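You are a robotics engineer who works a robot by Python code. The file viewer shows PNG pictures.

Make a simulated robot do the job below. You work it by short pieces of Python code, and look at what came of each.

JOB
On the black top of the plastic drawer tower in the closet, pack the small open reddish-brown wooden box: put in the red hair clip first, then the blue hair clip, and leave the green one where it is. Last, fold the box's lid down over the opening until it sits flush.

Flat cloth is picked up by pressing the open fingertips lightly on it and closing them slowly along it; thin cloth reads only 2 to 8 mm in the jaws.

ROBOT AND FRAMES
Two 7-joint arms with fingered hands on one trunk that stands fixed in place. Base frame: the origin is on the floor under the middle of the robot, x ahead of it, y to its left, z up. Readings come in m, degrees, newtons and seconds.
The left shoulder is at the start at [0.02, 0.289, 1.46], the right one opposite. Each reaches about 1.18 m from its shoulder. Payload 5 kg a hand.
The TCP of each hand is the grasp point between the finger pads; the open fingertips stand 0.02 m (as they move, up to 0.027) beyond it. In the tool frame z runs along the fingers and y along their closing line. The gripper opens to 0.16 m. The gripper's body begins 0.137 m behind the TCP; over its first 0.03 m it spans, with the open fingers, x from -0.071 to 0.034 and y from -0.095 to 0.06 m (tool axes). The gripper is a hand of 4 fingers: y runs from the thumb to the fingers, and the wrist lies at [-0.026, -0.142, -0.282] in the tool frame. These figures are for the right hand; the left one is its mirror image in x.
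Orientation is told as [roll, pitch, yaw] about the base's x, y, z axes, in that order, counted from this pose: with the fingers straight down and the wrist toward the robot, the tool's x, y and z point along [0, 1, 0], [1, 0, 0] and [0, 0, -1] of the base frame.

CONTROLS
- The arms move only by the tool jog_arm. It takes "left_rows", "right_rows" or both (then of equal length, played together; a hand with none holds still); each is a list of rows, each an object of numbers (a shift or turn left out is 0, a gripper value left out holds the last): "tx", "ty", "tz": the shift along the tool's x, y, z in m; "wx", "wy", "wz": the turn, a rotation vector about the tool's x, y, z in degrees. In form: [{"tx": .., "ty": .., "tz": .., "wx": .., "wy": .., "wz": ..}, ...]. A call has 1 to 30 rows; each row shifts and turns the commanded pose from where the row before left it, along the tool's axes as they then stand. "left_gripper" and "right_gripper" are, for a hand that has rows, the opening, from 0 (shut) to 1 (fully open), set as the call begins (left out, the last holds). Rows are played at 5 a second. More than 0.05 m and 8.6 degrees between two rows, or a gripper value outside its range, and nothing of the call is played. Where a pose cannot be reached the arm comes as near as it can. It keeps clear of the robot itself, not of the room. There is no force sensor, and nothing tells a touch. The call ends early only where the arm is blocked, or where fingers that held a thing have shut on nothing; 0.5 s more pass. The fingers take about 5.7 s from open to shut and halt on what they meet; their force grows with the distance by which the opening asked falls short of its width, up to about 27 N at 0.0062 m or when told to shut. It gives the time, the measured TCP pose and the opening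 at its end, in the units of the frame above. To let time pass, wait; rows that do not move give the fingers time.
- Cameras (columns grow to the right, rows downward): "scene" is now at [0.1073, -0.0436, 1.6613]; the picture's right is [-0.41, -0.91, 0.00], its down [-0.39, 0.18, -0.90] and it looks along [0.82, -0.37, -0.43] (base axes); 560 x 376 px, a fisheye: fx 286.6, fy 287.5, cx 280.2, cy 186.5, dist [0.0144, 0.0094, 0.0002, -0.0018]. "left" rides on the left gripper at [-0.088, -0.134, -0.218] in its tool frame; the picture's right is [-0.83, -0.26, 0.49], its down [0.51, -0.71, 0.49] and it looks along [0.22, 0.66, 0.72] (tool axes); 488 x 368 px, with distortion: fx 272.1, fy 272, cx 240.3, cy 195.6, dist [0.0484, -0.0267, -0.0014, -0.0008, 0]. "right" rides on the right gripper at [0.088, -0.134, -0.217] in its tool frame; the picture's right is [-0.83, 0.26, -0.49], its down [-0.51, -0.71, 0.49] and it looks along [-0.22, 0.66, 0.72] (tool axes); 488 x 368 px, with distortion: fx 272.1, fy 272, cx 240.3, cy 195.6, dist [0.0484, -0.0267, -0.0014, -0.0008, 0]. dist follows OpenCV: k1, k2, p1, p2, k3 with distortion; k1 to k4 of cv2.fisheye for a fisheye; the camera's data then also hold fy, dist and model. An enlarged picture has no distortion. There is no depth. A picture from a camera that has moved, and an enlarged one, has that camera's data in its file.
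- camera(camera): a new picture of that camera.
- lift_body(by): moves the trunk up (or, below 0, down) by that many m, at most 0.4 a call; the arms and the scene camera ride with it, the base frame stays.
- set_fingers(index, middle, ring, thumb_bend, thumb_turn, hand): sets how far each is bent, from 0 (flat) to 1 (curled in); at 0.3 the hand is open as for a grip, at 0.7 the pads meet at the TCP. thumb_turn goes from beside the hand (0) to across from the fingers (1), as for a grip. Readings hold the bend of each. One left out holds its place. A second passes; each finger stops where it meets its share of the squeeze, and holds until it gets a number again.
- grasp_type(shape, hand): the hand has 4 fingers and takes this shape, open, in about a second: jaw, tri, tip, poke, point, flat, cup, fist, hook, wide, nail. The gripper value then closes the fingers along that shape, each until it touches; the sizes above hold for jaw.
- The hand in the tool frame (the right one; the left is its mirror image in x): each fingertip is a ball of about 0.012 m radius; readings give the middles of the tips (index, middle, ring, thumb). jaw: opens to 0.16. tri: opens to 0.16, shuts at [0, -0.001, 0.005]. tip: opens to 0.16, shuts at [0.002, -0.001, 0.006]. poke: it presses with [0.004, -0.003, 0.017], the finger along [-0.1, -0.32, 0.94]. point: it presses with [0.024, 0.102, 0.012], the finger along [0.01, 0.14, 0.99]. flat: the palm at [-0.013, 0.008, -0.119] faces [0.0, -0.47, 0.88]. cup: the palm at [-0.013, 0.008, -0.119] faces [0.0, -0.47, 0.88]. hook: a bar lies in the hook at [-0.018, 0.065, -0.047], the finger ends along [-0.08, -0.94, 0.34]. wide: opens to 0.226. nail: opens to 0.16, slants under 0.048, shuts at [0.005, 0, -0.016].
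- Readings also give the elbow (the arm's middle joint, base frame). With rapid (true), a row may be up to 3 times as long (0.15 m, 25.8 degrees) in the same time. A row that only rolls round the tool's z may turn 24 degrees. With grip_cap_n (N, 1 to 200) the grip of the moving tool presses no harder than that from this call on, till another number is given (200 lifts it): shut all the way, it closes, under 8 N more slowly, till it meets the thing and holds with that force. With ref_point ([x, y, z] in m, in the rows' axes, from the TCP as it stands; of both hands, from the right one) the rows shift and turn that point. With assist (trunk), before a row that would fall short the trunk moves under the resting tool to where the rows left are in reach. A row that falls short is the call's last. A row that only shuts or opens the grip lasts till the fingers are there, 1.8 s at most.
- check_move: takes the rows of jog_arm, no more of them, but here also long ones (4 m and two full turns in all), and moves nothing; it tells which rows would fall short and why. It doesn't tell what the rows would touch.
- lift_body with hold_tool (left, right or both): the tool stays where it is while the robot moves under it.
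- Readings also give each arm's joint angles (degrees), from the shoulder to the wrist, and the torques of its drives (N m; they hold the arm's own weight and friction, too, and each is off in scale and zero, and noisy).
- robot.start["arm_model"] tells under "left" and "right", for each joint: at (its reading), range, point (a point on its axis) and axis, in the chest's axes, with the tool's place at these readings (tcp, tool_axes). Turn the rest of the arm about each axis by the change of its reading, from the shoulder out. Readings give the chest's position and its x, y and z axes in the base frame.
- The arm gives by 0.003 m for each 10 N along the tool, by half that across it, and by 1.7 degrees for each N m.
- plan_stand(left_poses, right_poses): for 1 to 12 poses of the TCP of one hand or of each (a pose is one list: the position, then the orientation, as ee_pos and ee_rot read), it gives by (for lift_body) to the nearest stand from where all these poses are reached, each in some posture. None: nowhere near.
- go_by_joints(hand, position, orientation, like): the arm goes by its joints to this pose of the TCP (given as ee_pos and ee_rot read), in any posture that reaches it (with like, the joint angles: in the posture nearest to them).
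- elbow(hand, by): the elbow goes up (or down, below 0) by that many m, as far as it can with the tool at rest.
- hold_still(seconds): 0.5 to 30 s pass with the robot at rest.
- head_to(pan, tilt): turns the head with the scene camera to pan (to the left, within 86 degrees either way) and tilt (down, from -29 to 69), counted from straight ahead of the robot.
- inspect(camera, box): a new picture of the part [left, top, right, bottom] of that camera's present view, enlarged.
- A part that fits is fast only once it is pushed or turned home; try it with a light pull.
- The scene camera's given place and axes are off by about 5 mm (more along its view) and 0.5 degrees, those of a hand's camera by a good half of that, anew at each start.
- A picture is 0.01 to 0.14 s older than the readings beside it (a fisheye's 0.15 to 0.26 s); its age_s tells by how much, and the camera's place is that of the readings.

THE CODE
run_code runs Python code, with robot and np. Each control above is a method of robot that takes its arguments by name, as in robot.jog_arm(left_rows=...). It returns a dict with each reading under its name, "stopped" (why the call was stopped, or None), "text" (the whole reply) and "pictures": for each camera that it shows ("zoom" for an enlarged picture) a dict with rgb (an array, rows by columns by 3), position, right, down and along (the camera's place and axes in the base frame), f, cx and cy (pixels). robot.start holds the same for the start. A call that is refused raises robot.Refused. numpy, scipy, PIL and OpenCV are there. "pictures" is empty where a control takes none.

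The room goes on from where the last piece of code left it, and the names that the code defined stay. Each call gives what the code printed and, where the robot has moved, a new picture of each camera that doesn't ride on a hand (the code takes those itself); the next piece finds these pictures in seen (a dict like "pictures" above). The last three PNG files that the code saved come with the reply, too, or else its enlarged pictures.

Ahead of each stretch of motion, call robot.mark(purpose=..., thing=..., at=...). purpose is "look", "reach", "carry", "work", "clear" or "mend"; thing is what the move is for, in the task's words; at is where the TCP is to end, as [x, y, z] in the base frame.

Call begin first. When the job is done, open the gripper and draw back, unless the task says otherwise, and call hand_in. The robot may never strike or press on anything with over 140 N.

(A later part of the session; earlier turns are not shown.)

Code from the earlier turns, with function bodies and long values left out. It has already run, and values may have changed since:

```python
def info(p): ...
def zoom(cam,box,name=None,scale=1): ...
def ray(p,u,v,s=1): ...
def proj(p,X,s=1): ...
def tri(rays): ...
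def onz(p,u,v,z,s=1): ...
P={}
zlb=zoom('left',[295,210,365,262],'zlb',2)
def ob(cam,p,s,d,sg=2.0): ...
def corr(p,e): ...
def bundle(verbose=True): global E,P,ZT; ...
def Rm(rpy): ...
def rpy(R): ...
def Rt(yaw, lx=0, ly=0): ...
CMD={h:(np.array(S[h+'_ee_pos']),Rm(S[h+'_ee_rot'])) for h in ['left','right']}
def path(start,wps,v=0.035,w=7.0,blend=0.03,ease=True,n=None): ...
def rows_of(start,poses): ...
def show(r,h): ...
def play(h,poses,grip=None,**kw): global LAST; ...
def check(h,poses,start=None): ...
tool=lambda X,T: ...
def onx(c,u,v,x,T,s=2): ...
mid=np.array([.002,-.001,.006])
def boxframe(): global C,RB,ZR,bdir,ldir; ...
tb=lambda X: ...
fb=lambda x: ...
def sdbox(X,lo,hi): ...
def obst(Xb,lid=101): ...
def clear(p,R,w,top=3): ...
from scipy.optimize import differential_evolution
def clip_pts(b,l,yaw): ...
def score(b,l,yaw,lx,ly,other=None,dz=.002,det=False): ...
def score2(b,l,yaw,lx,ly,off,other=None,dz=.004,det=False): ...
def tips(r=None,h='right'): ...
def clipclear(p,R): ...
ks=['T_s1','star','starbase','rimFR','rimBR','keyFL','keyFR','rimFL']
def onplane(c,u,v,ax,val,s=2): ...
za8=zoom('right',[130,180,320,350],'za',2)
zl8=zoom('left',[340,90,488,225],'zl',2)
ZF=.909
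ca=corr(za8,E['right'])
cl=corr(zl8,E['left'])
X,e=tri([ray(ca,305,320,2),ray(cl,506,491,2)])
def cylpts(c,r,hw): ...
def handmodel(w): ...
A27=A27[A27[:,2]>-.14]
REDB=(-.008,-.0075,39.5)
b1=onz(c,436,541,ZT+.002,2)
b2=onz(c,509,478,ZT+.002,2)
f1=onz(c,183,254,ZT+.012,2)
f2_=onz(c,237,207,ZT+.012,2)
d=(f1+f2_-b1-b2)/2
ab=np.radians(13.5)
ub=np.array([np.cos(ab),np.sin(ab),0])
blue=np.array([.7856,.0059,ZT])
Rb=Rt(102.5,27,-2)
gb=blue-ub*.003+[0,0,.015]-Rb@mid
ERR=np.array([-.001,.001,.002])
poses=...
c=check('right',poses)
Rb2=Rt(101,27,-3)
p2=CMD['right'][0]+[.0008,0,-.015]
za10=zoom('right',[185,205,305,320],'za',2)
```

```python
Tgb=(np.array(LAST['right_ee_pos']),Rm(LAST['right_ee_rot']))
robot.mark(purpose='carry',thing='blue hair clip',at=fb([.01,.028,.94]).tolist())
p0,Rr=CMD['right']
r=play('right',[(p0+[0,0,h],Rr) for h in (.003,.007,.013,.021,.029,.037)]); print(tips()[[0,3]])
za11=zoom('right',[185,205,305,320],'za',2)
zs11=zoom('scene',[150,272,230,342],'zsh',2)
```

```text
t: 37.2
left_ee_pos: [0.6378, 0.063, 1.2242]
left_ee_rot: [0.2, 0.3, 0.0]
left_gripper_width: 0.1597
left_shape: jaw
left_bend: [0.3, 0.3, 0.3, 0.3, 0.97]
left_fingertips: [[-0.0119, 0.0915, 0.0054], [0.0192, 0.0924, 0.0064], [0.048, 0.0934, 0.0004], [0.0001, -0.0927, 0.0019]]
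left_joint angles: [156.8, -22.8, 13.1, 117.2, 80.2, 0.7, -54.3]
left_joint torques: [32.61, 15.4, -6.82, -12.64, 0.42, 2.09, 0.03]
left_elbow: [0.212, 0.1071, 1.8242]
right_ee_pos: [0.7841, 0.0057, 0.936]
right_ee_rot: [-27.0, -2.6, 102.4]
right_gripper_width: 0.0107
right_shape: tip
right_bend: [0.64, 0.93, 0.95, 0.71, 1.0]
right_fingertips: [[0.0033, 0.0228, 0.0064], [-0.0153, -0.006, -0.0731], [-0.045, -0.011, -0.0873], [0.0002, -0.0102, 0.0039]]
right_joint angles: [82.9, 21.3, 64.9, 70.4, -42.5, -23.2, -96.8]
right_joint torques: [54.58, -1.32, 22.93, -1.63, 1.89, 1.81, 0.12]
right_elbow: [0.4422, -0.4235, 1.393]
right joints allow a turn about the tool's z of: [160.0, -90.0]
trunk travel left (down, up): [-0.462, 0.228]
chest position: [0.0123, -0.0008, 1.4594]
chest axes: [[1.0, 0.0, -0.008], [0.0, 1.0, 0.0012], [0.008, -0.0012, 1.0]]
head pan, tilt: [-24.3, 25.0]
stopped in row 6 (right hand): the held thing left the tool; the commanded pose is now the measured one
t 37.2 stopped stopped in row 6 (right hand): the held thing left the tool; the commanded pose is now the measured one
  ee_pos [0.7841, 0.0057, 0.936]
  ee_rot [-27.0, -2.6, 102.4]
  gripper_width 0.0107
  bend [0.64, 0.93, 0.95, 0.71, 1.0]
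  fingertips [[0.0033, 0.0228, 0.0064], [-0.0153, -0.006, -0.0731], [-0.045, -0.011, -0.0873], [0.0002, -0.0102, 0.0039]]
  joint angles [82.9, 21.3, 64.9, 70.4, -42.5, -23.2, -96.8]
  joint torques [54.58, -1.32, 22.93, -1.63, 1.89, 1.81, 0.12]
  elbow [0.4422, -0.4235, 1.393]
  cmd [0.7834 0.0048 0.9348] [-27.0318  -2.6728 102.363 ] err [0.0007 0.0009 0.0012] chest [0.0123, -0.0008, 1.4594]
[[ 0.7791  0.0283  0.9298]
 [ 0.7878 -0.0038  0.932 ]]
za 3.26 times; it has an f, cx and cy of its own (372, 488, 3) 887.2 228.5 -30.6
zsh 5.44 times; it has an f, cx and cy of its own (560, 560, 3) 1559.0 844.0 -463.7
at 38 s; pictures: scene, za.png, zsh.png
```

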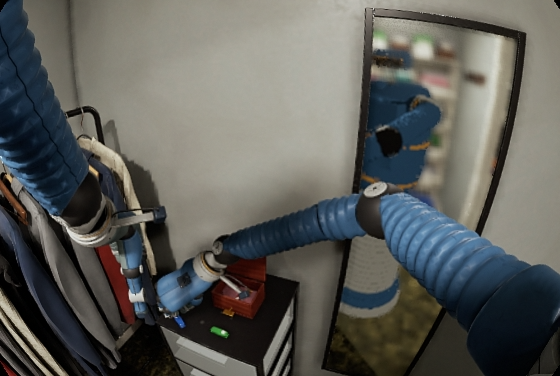

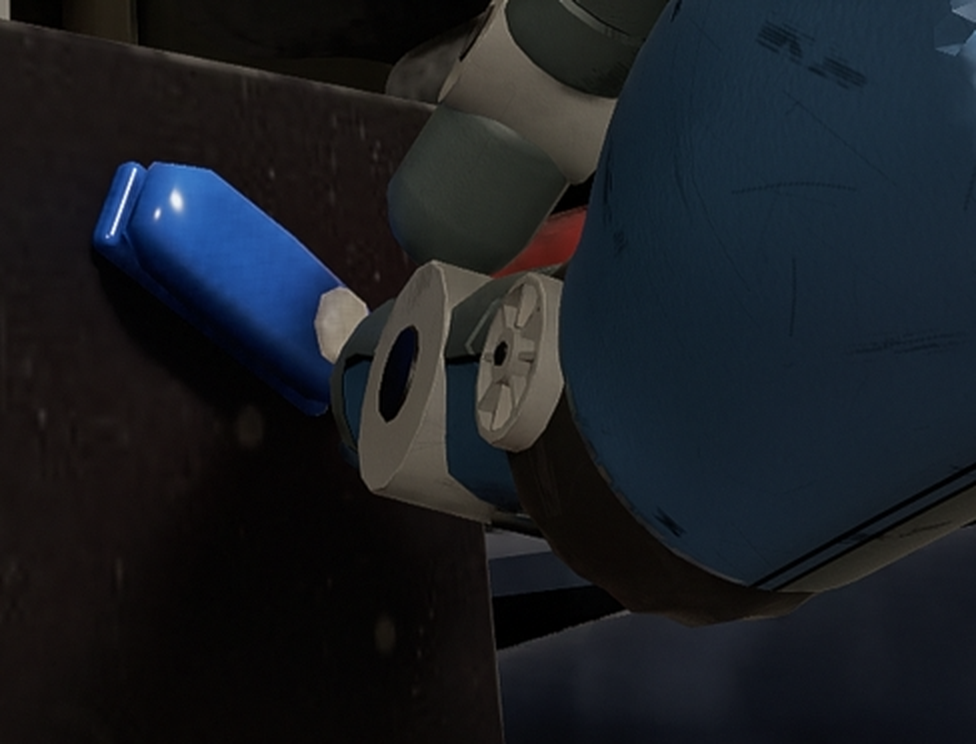

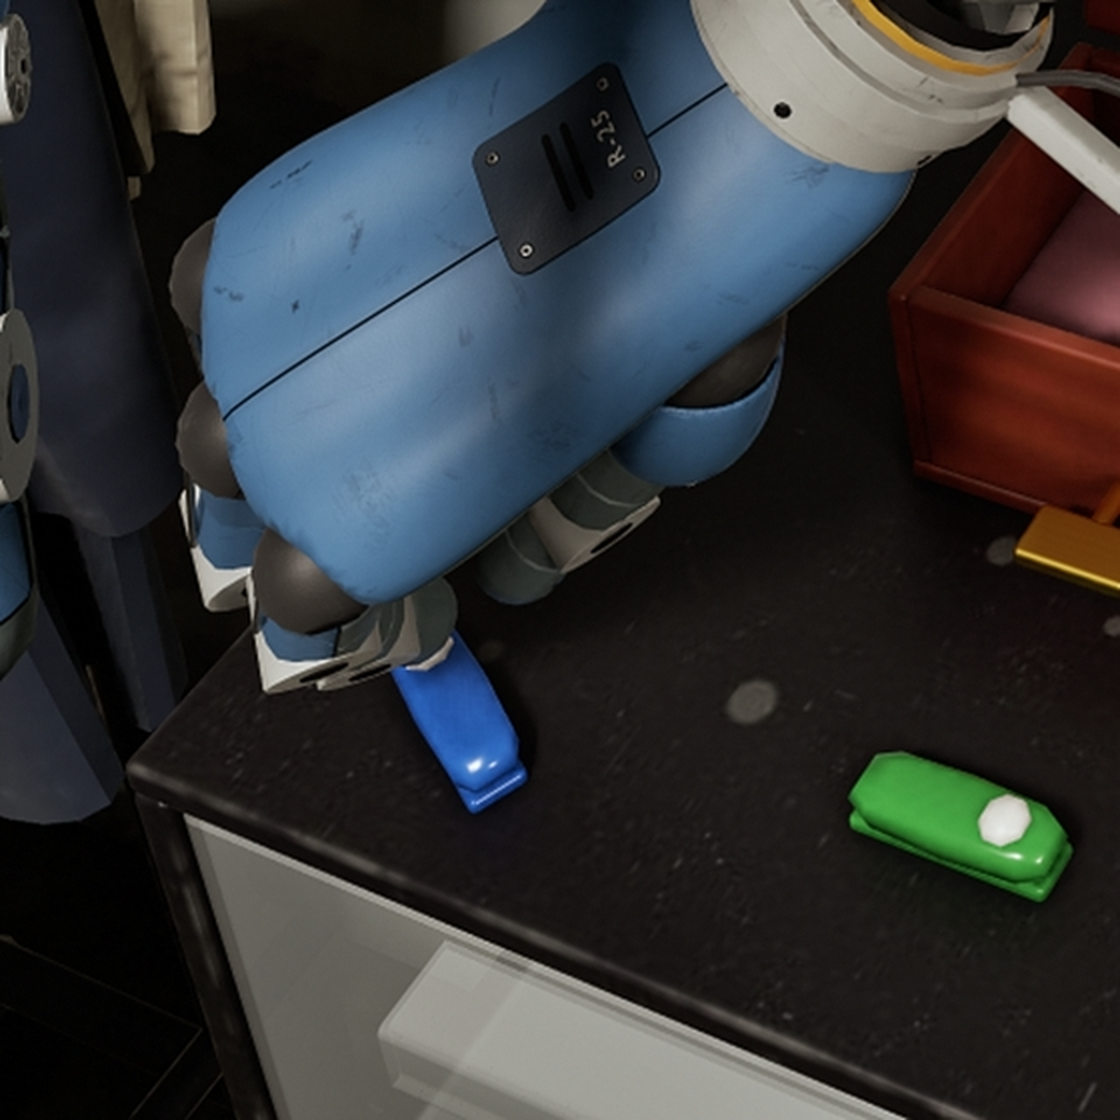

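```python
def meas(h='right'): return np.array(LAST[h+'_ee_pos']),Rm(LAST[h+'_ee_rot'])
CMD['right']=meas()
ca=corr(za11,E['right']); cs=corr(zs11,E['scene'])
b1=onz(ca,131,167,ZT+.003,2);b2=onz(ca,99,245,ZT+.002,2);b3=onz(ca,318,410,ZT+.001,2)
print(b1,b2,b3,(b1+b3)/2,np.degrees(np.arctan2(*(b3-b2)[1::-1])),np.linalg.norm(b3-b2),'spot',onz(ca,385,635,ZT,2),P['T_blue'])
print(onz(cs,474,808,ZT+.002,2),onz(cs,524,777,ZT+.002,2),onz(cs,751,702,ZT,2),P['T_big'])
ab=np.arctan2(*(b3-b2)[1::-1]); ub=np.array([np.cos(ab),np.sin(ab),0]); vb=np.array([-ub[1],ub[0],0])
blue=np.array([*((b1+b3)/2)[:2],ZT])
Rb=Rt(np.degrees(ab)+90+2,27,-2.5)
mid2=np.array([.0015,-.0006,.0058])
gb=blue-ub*.002+[0,0,.0180]-Rb@mid2
print(gb)
robot.mark(purpose='mend',thing='blue hair clip',at=gb.tolist())
r=play('right',path(CMD['right'],[(gb+[0,0,.016],Rb)],n=6),grip=.19); print(tips()[[0,3]])
za12=zoom('right',[185,205,305,320],'za',2)
```

```text
[0.7552 0.0183 0.8825] [0.7594 0.0044 0.8815] [0.8161 0.0237 0.8805] [0.7856 0.021  0.8815] 18.787699139204875 0.05986706339146935 spot [0.8554 0.0072 0.8795] [0.8544 0.0071 0.8796]
[0.7547 0.0178 0.8815] [0.7586 0.0046 0.8815] [ 0.7581 -0.055   0.8795] [ 0.7581 -0.0552  0.8796]
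[0.7824 0.0202 0.9034]
t 39.6 stopped None
  ee_pos [0.781, 0.0202, 0.9194]
  ee_rot [-27.0, -2.2, 111.8]
  gripper_width 0.0301
  bend [0.62, 0.93, 0.95, 0.62, 1.0]
  fingertips [[0.0028, 0.0274, 0.0068], [-0.0153, -0.006, -0.0731], [-0.045, -0.011, -0.0873], [0.0002, -0.0293, 0.005]]
  joint angles [78.0, 18.6, 71.3, 62.0, -41.0, -34.5, -109.3]
  joint torques [54.18, -2.13, 22.14, 0.42, 2.46, 1.08, 0.13]
  elbow [0.4414, -0.4016, 1.3583]
  cmd [0.7824 0.0202 0.9194] [-27.0221  -2.2274 111.9232] err [-0.0014  0.      0.    ] chest [0.0123, -0.0007, 1.4594]
[[ 0.7713  0.0461  0.9131]
 [ 0.7938 -0.006   0.9137]]
za 3.26 times; it has an f, cx and cy of its own (372, 488, 3) 887.2 228.5 -30.6
at 40 s; pictures: scene, za.png
```

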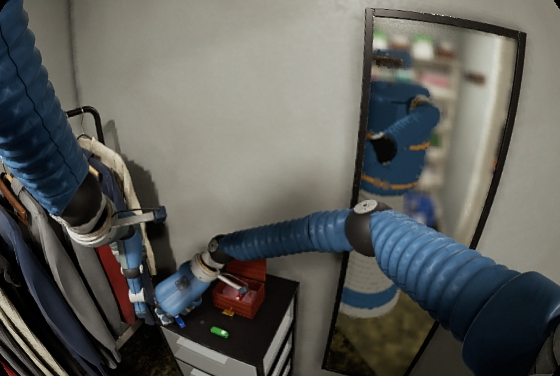

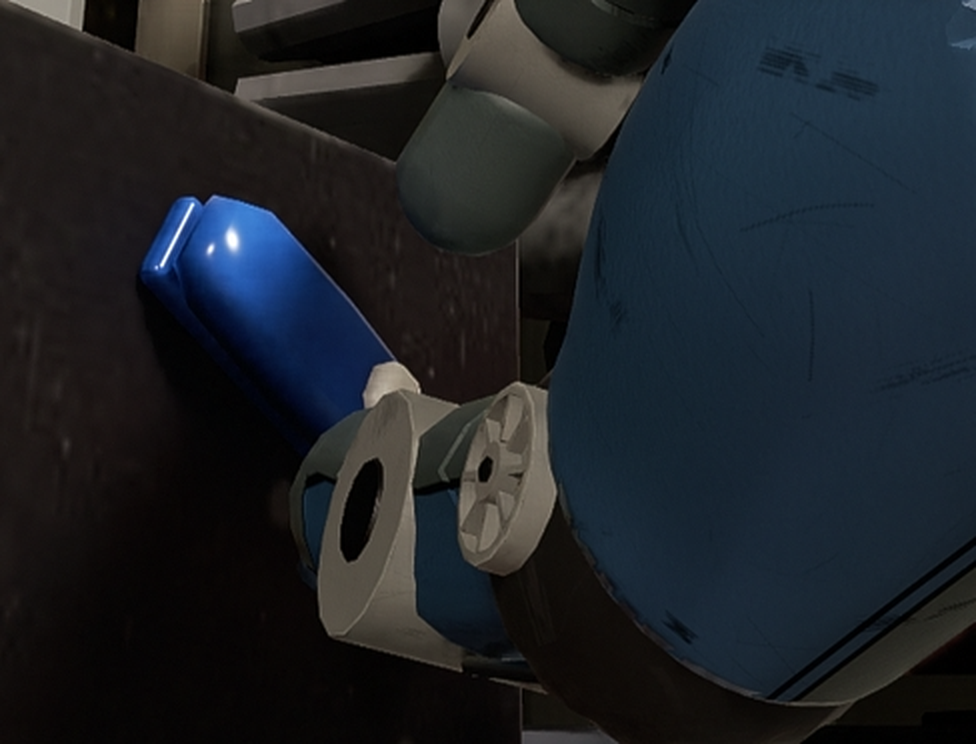

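```python
Rb=Rt(np.degrees(ab)+90+1,27,-1.7)
p2=CMD['right'][0]+[.001,.0003,-.0158]
r=play('right',path(CMD['right'],[(p2,Rb)],n=3,ease=False)); print(tips()[[0,3]])
r=play('right',[CMD['right']],grip=0.0,grip_cap_n=5); print(tips()[[0,3]])
za13=zoom('right',[185,205,305,320],'za',2)
```

```text
t 40.6 stopped None
  ee_pos [0.7819, 0.0189, 0.903]
  ee_rot [-27.0, -1.6, 110.7]
  gripper_width 0.0306
  bend [0.62, 0.93, 0.95, 0.62, 1.0]
  fingertips [[0.0028, 0.0274, 0.0068], [-0.0153, -0.006, -0.0731], [-0.045, -0.011, -0.0873], [0.0002, -0.0293, 0.005]]
  joint angles [77.0, 17.8, 70.7, 60.8, -41.2, -33.2, -109.2]
  joint torques [54.44, -2.35, 22.5, 0.49, 2.66, 1.18, -0.05]
  elbow [0.4394, -0.3945, 1.3494]
  cmd [0.7834 0.0205 0.9036] [-27.0102  -1.5147 110.5597] err [-0.0015 -0.0016 -0.0006] chest [0.0124, -0.0006, 1.4594]
[[ 0.7727  0.0449  0.8964]
 [ 0.7942 -0.0076  0.8976]]
t 42.2 stopped None
  ee_pos [0.7822, 0.019, 0.9033]
  ee_rot [-27.1, -1.6, 110.7]
  gripper_width 0.0149
  bend [0.66, 0.97, 1.0, 0.67, 1.0]
  fingertips [[0.0024, 0.0178, 0.006], [-0.015, -0.0053, -0.0836], [-0.0456, -0.0094, -0.0963], [0.0001, -0.02, 0.004]]
  joint angles [77.1, 17.8, 70.6, 60.9, -41.2, -33.2, -109.2]
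  joint torques [53.7, -1.52, 22.5, 0.12, 2.39, 0.97, -0.01]
  elbow [0.4417, -0.3964, 1.3529]
  cmd [0.7834 0.0205 0.9036] [-27.0102  -1.5147 110.5597] err [-0.0012 -0.0015 -0.0003] chest [0.0124, -0.0005, 1.4594]
[[0.7764 0.036  0.8974]
 [0.7909 0.001  0.8991]]
za 3.26 times; it has an f, cx and cy of its own (372, 488, 3) 887.2 228.5 -30.6
at 42 s; pictures: scene, za.png
```

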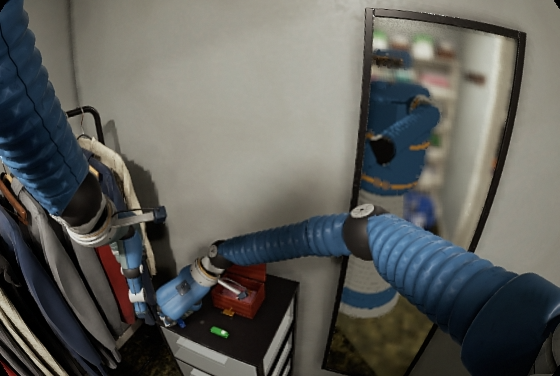

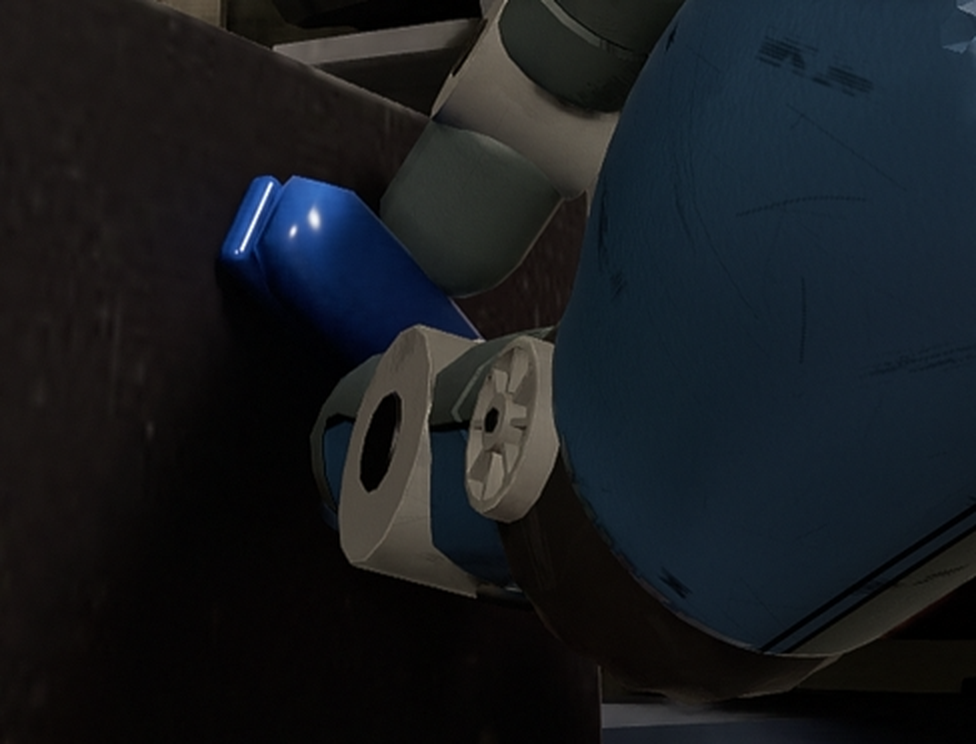

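```python
Tgb=meas()
ca=corr(za13,E['right'])
b1=onz(ca,268,181,ZT+.003,2);b2=onz(ca,228,258,ZT+.002,2); print(b1,b2,np.degrees(np.arctan2(*(b1-b2)[1::-1])))
robot.mark(purpose='carry',thing='blue hair clip',at=fb([.01,.028,.94]).tolist())
p0,Rr=CMD['right']
r=play('right',[(p0+[0,0,h],Rr) for h in (.004,.011,.019,.028,.038)]); print(tips()[[0,3]])
za14=zoom('right',[185,205,305,320],'za',2)
zs14=zoom('scene',[150,272,230,342],'zsh',2)
```

```text
[0.7555 0.0194 0.8825] [0.7598 0.0056 0.8815] 107.15158178705437
t 44.3 stopped None
  ee_pos [0.7814, 0.0201, 0.9405]
  ee_rot [-27.0, -1.5, 110.6]
  gripper_width 0.0149
  bend [0.66, 1.0, 1.0, 0.67, 1.0]
  fingertips [[0.0029, 0.0192, 0.0064], [-0.0149, -0.0037, -0.0892], [-0.0456, -0.0078, -0.1018], [0.0001, -0.02, 0.004]]
  joint angles [81.1, 19.1, 69.1, 64.9, -41.1, -32.8, -105.7]
  joint torques [53.83, -1.29, 23.35, -0.54, 2.41, 1.32, 0.03]
  elbow [0.4456, -0.4052, 1.3835]
  cmd [0.7834 0.0205 0.9416] [-27.0102  -1.5147 110.5597] err [-0.002  -0.0004 -0.0011] chest [0.0123, -0.0006, 1.4594]
[[0.7749 0.0384 0.934 ]
 [0.79   0.0021 0.9364]]
za 3.26 times; it has an f, cx and cy of its own (372, 488, 3) 887.2 228.5 -30.6
zsh 5.44 times; it has an f, cx and cy of its own (560, 560, 3) 1559.0 844.0 -463.7
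at 44 s; pictures: scene, za.png, zsh.png
```

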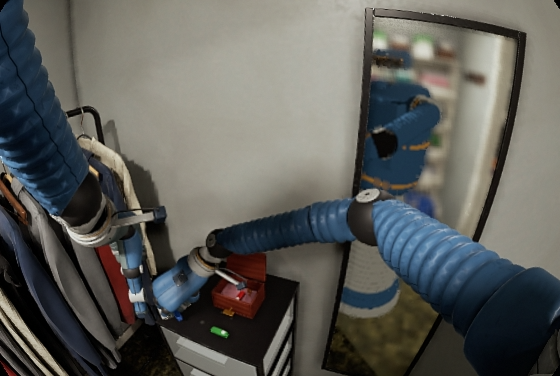

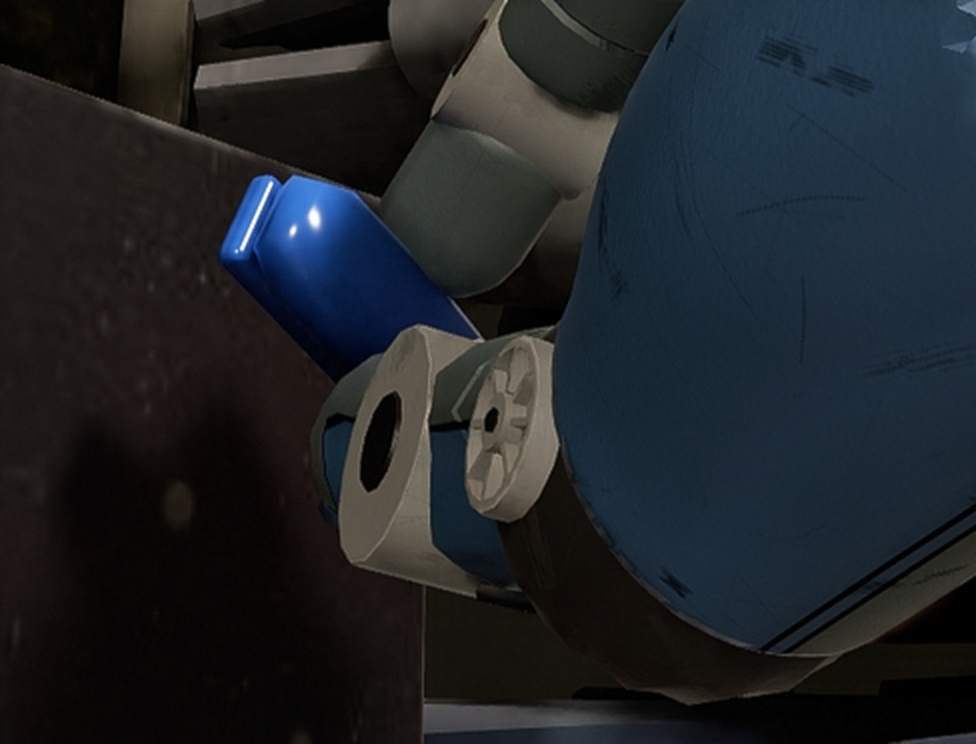

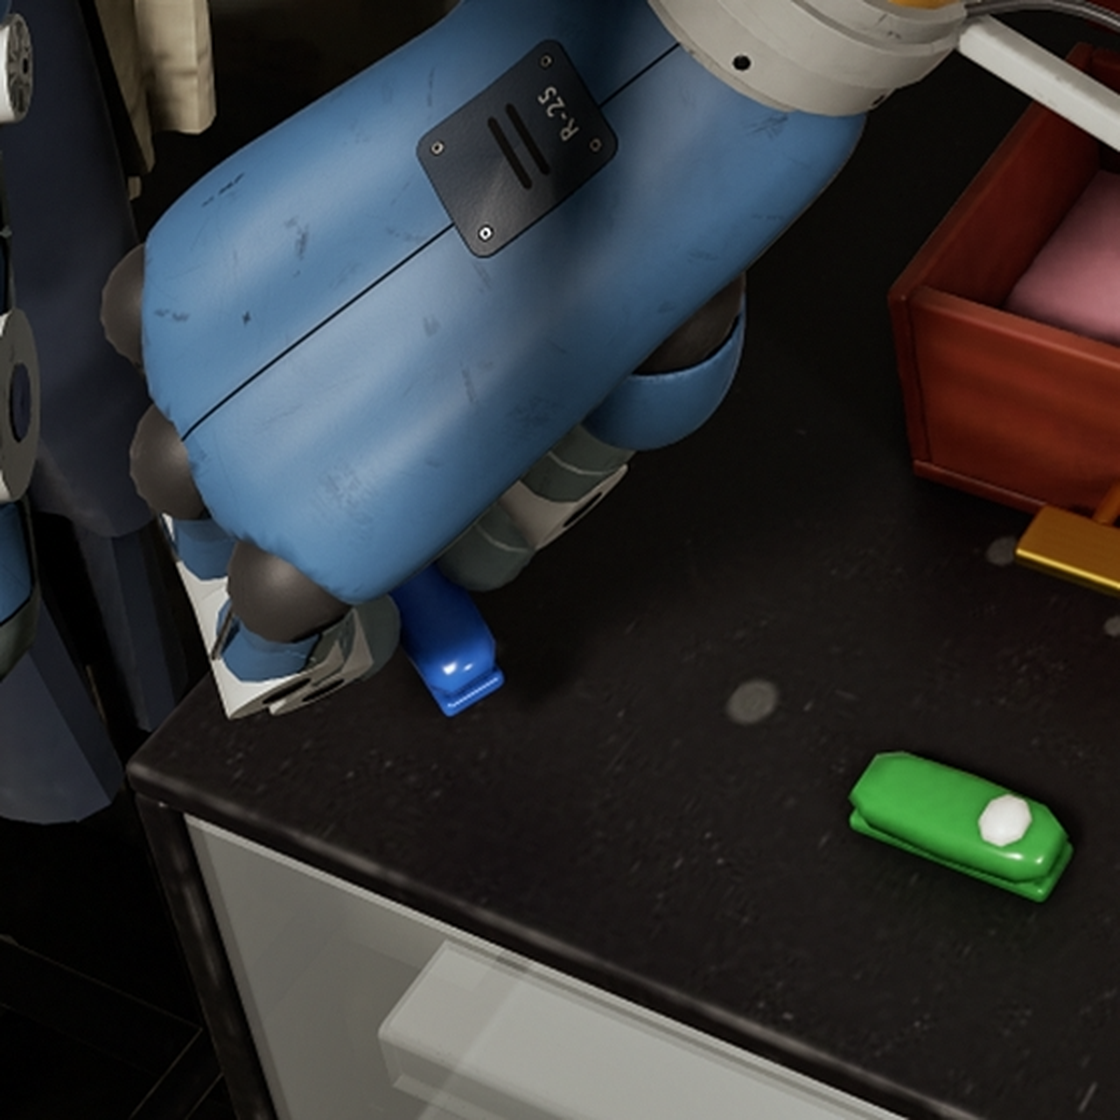

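```python
a=np.radians(18.5); ub=np.array([np.cos(a),np.sin(a),0]); vb=np.array([-ub[1],ub[0],0])
cw=np.array([.7856,.0207,ZT])
CLIPT=tool(np.array([cw+s*ub+t*(1 if abs(s)<.02 else .85)*vb+[0,0,h] for s in (-.03,-.015,0,.015,.03) for t in (-.009,.009) for h in (0,.013)]),Tgb); cT=tool(cw,Tgb)
zs15=zoom('scene',[205,262,275,325],'zs',2); zl15=zoom('left',[370,140,450,200],'zl',2)
ar=np.radians(-3); Rred=np.array([[np.cos(ar),-np.sin(ar),0],[np.sin(ar),np.cos(ar),0],[0,0,1]]); cred=np.array([-.0083,-.0078,ZF])
def dred(Xb): return sdbox((Xb-cred)@Rred,[-.027,-.0065,0],[.027,.0065,.012])-.003
HMo=np.concatenate(list(handmodel(.021).values())+[np.array([[.002,.022,.010,.012],[0,-.024,.007,.014]])]); HMo=HMo[HMo[:,2]>-.21]
def pose_b(x,drop): 
    R=Rt(x[2],x[3],x[4]); return fb([x[0],x[1],ZF+drop])-R@cT,R
def sc(p,R,det=False):
    Xb=tb(p+np.r_[HMo[:,:3],CLIPT]@R.T); n=len(HMo); o=obst(Xb); o['red']=dred(Xb)+.001; d={}
    for k,v in o.items(): d['h_'+k]=(v[:n]-HMo[:,3]).min(); d['c_'+k]=v[n:].min()
    return {k:round(float(v),4) for k,v in sorted(d.items(),key=lambda x:x[1])[:7]} if det else min(d.values())
SOL={}
for drop in (.002,.004,.006,.009,.012):
    s=differential_evolution(lambda x:-sc(*pose_b(x,drop)),[(-.02,.03),(0.01,.05),(60,115),(20,34),(-8,5)],seed=0,maxiter=80,popsize=10,polish=False,recombination=.9,mutation=(.4,.8))
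    SOL[drop]=s.x; print(drop,s.x,sc(*pose_b(s.x,drop),det=True))
p,R=pose_b(SOL[.006],.006); print('wrist',tb(p+R@[-.026,-.142,-.282]),'cam',tb(p+R@[.088,-.134,-.217]),[tb(p+R@q) for q in [(-.08,-.08,-.17),(-.08,-.05,-.15),(-.071,-.095,-.167),(-.075,-.11,-.2)]])
```

```text
zs 7.19 times; it has an f, cx and cy of its own (560, 560, 3) 2061.6 598.5 -546.9
zl 6.26 times; it has an f, cx and cy of its own (372, 488, 3) 1704.0 -803.6 343.8
0.002 [ 0.0174  0.0257 84.9013 29.9132  2.8121] {'h_left': 0.0013, 'h_front': 0.0013, 'c_back': 0.0013, 'h_red': 0.0013, 'h_back': 0.0013, 'c_red': 0.0013, 'h_star': 0.0014}
0.004 [ 0.017   0.027  86.0519 31.1196  1.6489] {'c_red': 0.002, 'h_left': 0.002, 'h_front': 0.002, 'c_back': 0.0021, 'h_back': 0.0021, 'h_star': 0.0025, 'h_red': 0.0028}
0.006 [ 0.0137  0.0285 87.7929 30.2504 -0.4303] {'h_left': 0.0026, 'c_red': 0.0026, 'h_back': 0.0026, 'h_front': 0.0027, 'h_red': 0.0038, 'h_star': 0.004, 'c_back': 0.006}
0.009 [ 0.0137  0.03   87.1066 32.8742 -2.4936] {'h_back': 0.004, 'h_left': 0.004, 'h_star': 0.004, 'c_red': 0.0041, 'h_front': 0.0042, 'h_red': 0.0055, 'c_back': 0.0061}
0.012 [ 0.013   0.0306 85.1422 32.1617 -4.8513] {'h_front': 0.0049, 'c_red': 0.0049, 'h_left': 0.0049, 'h_back': 0.0049, 'h_star': 0.0049, 'c_back': 0.0065, 'h_red': 0.0068}
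wrist [ 0.0209 -0.1615  1.1943] cam [-0.033  -0.2001  1.0808] [array([ 0.0534, -0.0454,  1.1252]), array([ 0.0401, -0.0166,  1.1081]), array([ 0.059 , -0.0606,  1.118 ]), array([ 0.0598, -0.0807,  1.1484])]
at 44 s; pictures: zs.png, zl.png
```

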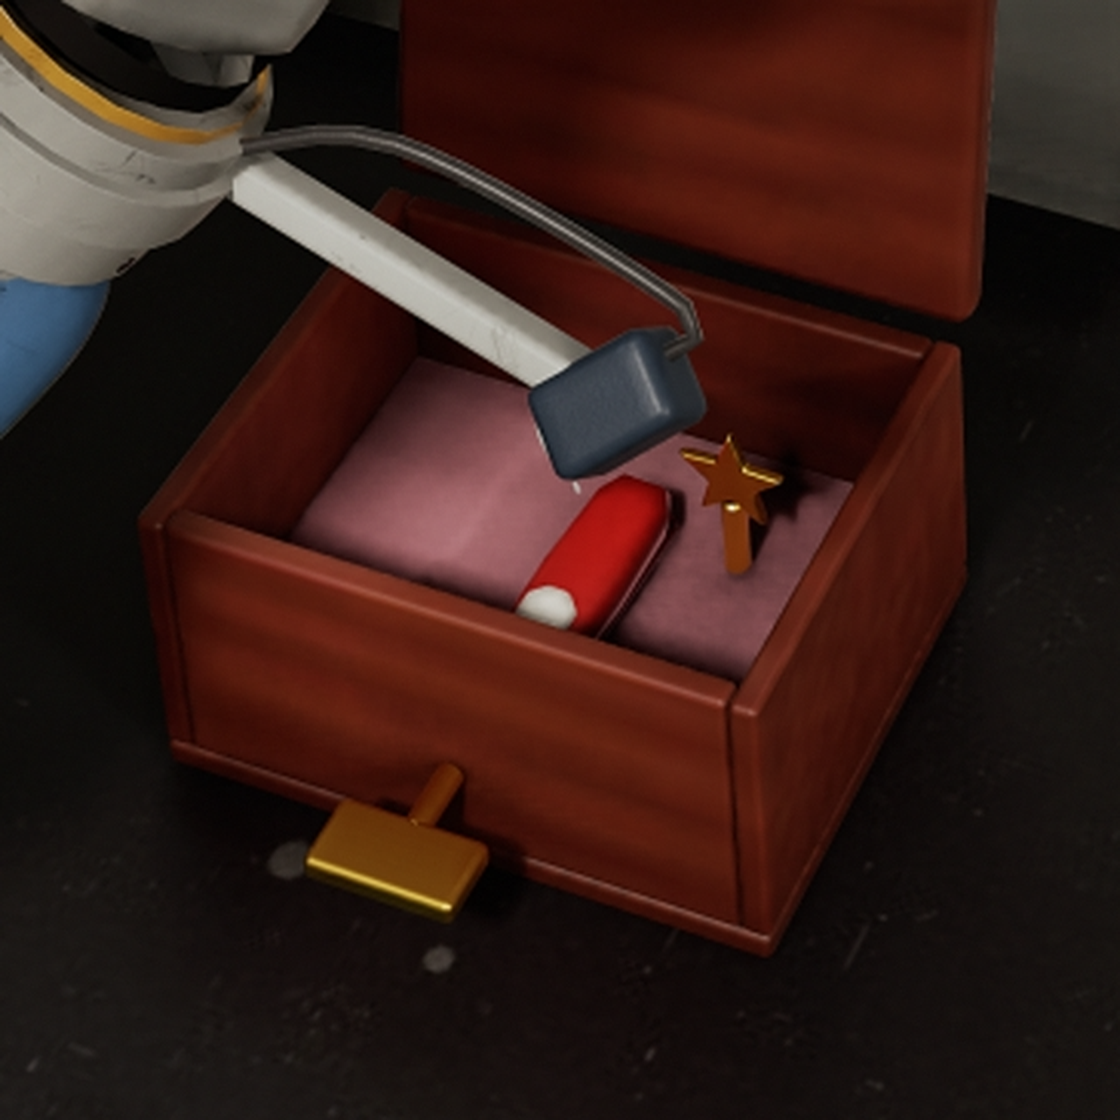

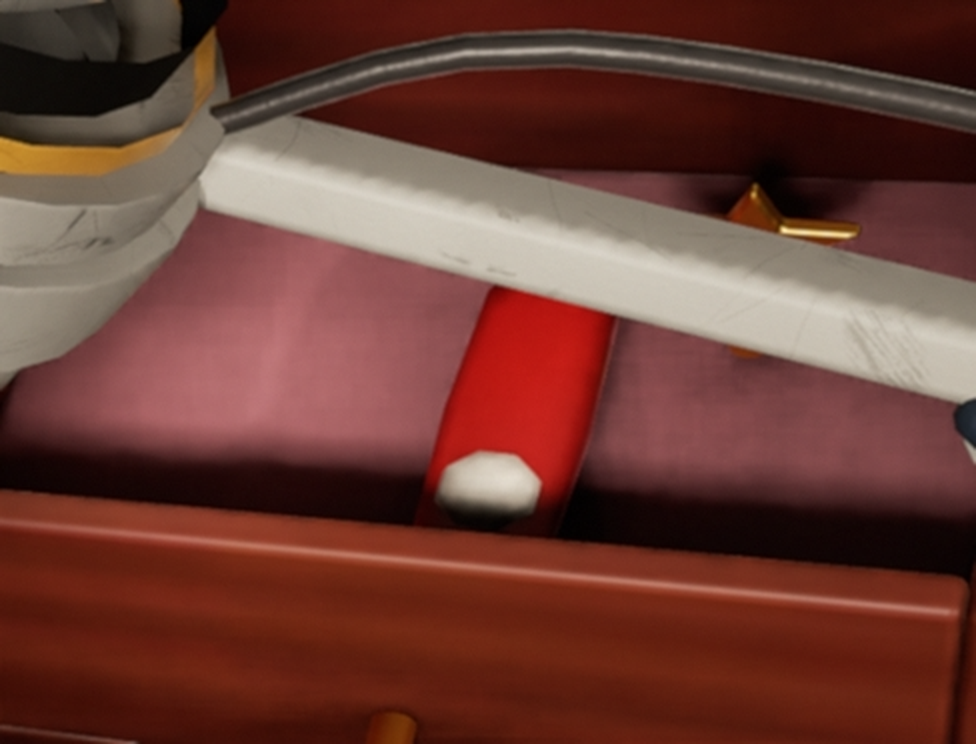

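```python
place,Rp=pose_b(SOL[.006],.006)
print([round(sc(place+[0,0,h],Rp),4) for h in np.arange(0,.06,.005)])
hov=place+[0,0,.048]
ERR=np.array([-.0015,-.0005,-.0005])
poses=path(CMD['right'],[(np.array([.795,-.04,1.0]),Rt(103,28,-1.5)),(hov+[-.003,.015,.014],Rt(89,30,-.5)),(hov-ERR,Rp)],v=.024,blend=.025)
cl_=[sc(p+ERR,R) for p,R in poses]; print(np.array(cl_))
if min(cl_)>.006:
    robot.mark(purpose='carry',thing='blue hair clip',at=place.tolist())
    r=play('right',poses)
    za16=zoom('right',[130,180,320,350],'za',2)
    ca=corr(za16,E['right'])
    for k in ks+['T_big']: print(k,proj(ca,P[k],2))
    zl16=zoom('left',[340,90,488,225],'zl',2)
    zs16=zoom('scene',[196,240,286,330],'zsh',2)
```

```text
[np.float64(0.0026), np.float64(0.0026), np.float64(0.0032), np.float64(0.0044), np.float64(0.0044), np.float64(0.0046), np.float64(0.006), np.float64(0.006), np.float64(0.0063), np.float64(0.0093), np.float64(0.0135), np.float64(0.0182)]
[0.0764 0.0722 0.064  0.0583 0.0492 0.0374 0.0267 0.0223 0.0211 0.0203 0.0212 0.0199 0.015  0.0118]
t 47.6 stopped None
  ee_pos [0.8258, -0.1919, 0.987]
  ee_rot [-30.2, -0.2, 88.0]
  gripper_width 0.0145
  bend [0.66, 1.0, 1.0, 0.67, 1.0]
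  fingertips [[0.0029, 0.0192, 0.0064], [-0.0149, -0.0037, -0.0892], [-0.0456, -0.0078, -0.1018], [-0.0011, -0.0203, 0.005]]
  joint angles [92.4, 36.7, 57.0, 79.7, -44.8, -16.7, -89.6]
  joint torques [51.55, -1.24, 23.98, -2.66, 1.43, 2.5, -0.09]
  elbow [0.3964, -0.5339, 1.4582]
  cmd [ 0.8273 -0.1917  0.9871] [-30.2511  -0.3717  88.0097] err [-0.0015 -0.0002 -0.0001] chest [0.0111, -0.0039, 1.4593]
za 2.21 times; it has an f, cx and cy of its own (372, 488, 3) 601.8 277.1 34.3
T_s1 [[44.1428 18.9204]]
star [[182.874 427.394]]
starbase [[ 93.314  434.4334]]
rimFR [[-6.7157 82.8307]]
rimBR [[104.4313 748.4505]]
keyFL [[202.5429 -42.4946]]
keyFR [[ 78.5565 -43.385 ]]
rimFL [[497.8893  47.8692]]
T_big [[ 251.2498 -169.9019]]
zl 2.79 times; it has an f, cx and cy of its own (372, 488, 3) 758.5 -214.0 290.6
zsh 5.26 times; it has an f, cx and cy of its own (560, 560, 3) 1508.3 511.6 -283.9
at 48 s; pictures: scene, za.png, zl.png, zsh.png
```

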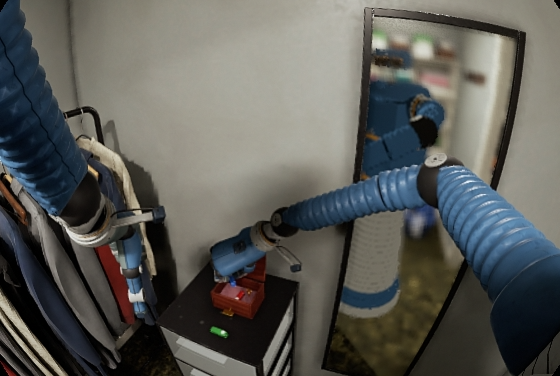

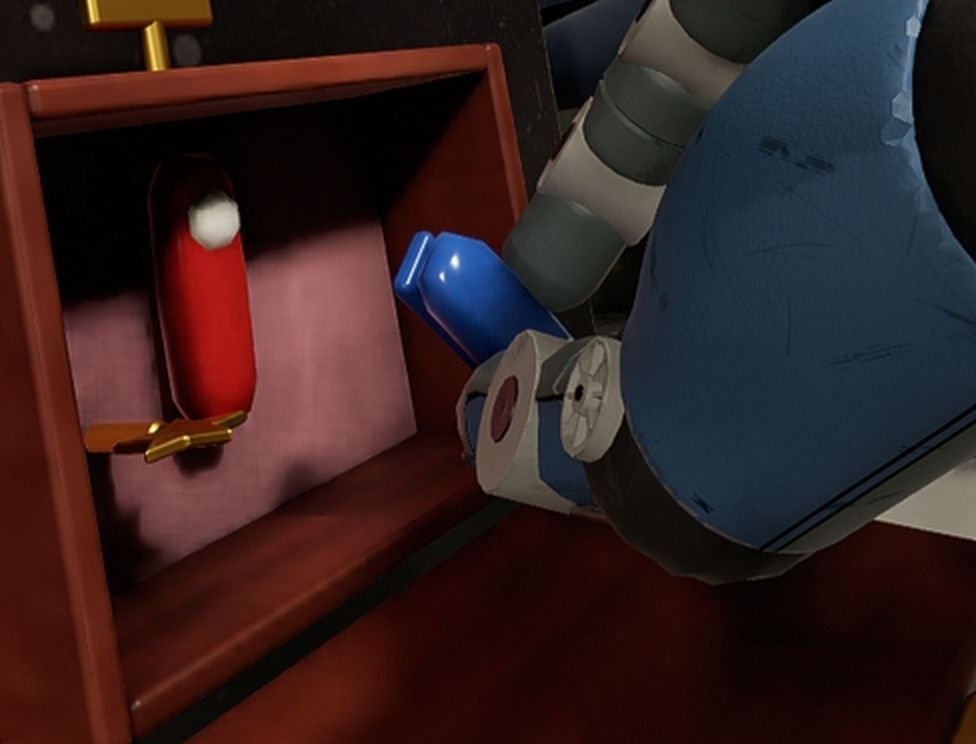

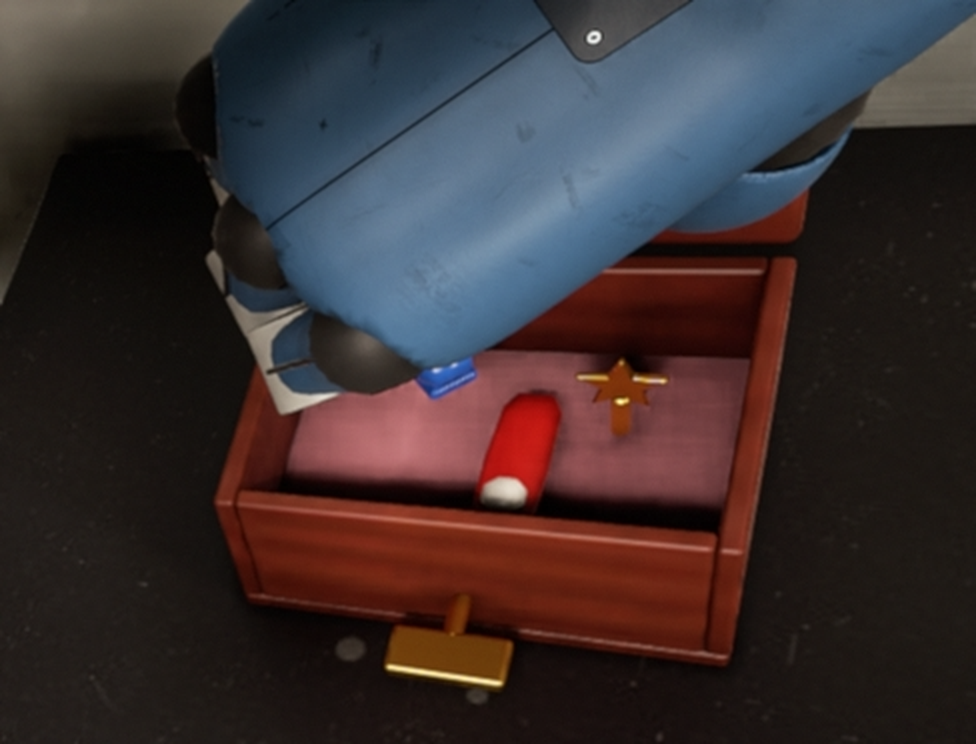

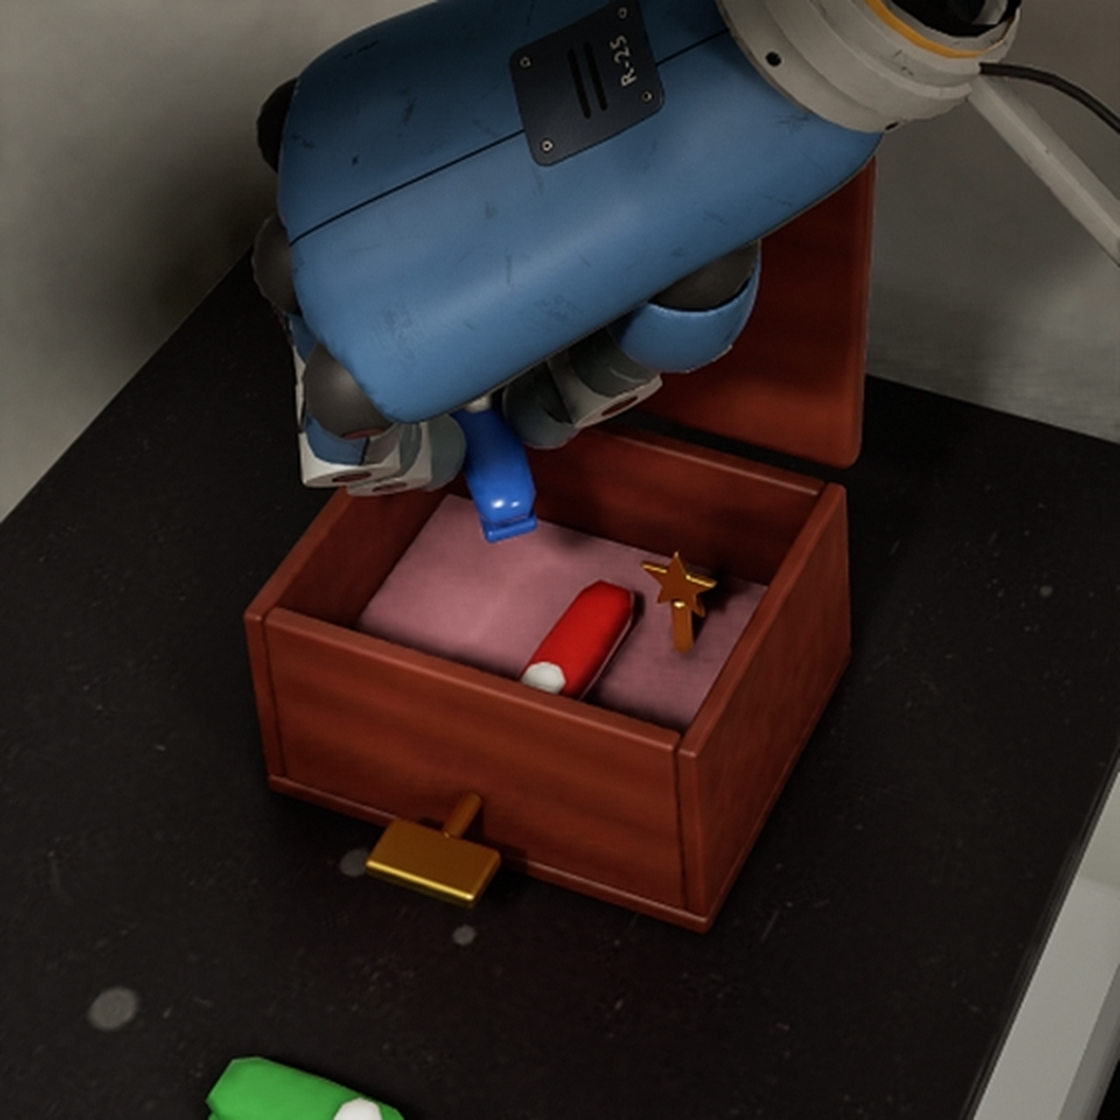

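```python
T=meas(); ca=corr(za16,E['right']);cs=corr(zs16,E['scene']);cl=corr(zl16,E['left'])
for n,rs in [('frontL',[ray(ca,423,235,2),ray(cs,490,539,2),ray(cl,433,394,2)]),('frontR',[ray(ca,399,287,2),ray(cs,533,526,2),ray(cl,473,375,2)]),('redgem',[ray(ca,214,221,2),ray(cs,545,680,2),ray(cl,504,494,2)]),('PIPcorner',[ray(cs,303,484,2),ray(cl,281,413,2)])]:
    X,e=tri(rs); print(n,tb(X),e,tool(X,T))
print('pred clip',tb(T[0]+CLIPT@T[1].T)[[0,2,16,18]])
ERR=T[0]-CMD['right'][0]
r=play('right',path(CMD['right'],[(place-ERR,Rp)],v=.010))
T=meas(); print(tb(T[0]+CLIPT@T[1].T)[[0,2,16,18]],sc(*T,det=True))
za17=zoom('right',[130,180,320,350],'za',2)
zl17=zoom('left',[340,90,488,225],'zl',2)
zs17=zoom('scene',[196,240,286,330],'zsh',2)
```

```text
frontL [-0.0121  0.0152  0.965 ] [0.0004 0.0009 0.0008] [0.0308 0.0074 0.0076]
frontR [-0.0026  0.0056  0.9641] [0.0004 0.0007 0.0006] [ 0.0309 -0.0061  0.0084]
redgem [-0.0229 -0.0061  0.9247] [0.0005 0.0013 0.0011] [ 0.0705 -0.001   0.0311]
PIPcorner [-0.0579  0.0446  1.0184] [0.0003 0.0003] [ 0.0156  0.0603 -0.0452]
pred clip [[-0.0041  0.0033  0.9619]
 [-0.0141  0.0149  0.9616]
 [ 0.0411  0.0425  0.9652]
 [ 0.0311  0.0541  0.9649]]
t 49.5 stopped None
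  ee_pos [0.8254, -0.1922, 0.9396]
  ee_rot [-30.4, -0.5, 87.8]
  gripper_width 0.0122
  bend [0.69, 1.0, 1.0, 0.68, 1.0]
  fingertips [[0.004, 0.0151, 0.005], [-0.0149, -0.0037, -0.0892], [-0.0456, -0.0078, -0.1018], [-0.0001, -0.0148, 0.0047]]
  joint angles [85.8, 36.1, 60.7, 76.1, -44.0, -16.0, -94.4]
  joint torques [50.34, 0.19, 23.64, -2.29, 1.28, 1.98, -0.03]
  elbow [0.3969, -0.5251, 1.4181]
  cmd [ 0.8273 -0.1921  0.9387] [-30.2511  -0.3717  88.0097] err [-0.0019 -0.0001  0.0009] chest [0.0107, -0.0036, 1.4593]
[[-0.0043  0.003   0.9144]
 [-0.0143  0.0146  0.9142]
 [ 0.0411  0.0421  0.9179]
 [ 0.0311  0.0537  0.9177]] {'c_red': 0.0025, 'h_left': 0.0028, 'h_front': 0.0032, 'h_back': 0.0037, 'h_red': 0.004, 'h_star': 0.004, 'c_back': 0.0062}
za 2.21 times; it has an f, cx and cy of its own (372, 488, 3) 601.8 277.1 34.3
zl 2.79 times; it has an f, cx and cy of its own (372, 488, 3) 758.5 -214.0 290.6
zsh 5.26 times; it has an f, cx and cy of its own (560, 560, 3) 1508.3 511.6 -283.9
at 50 s; pictures: scene, za.png, zl.png, zsh.png
```

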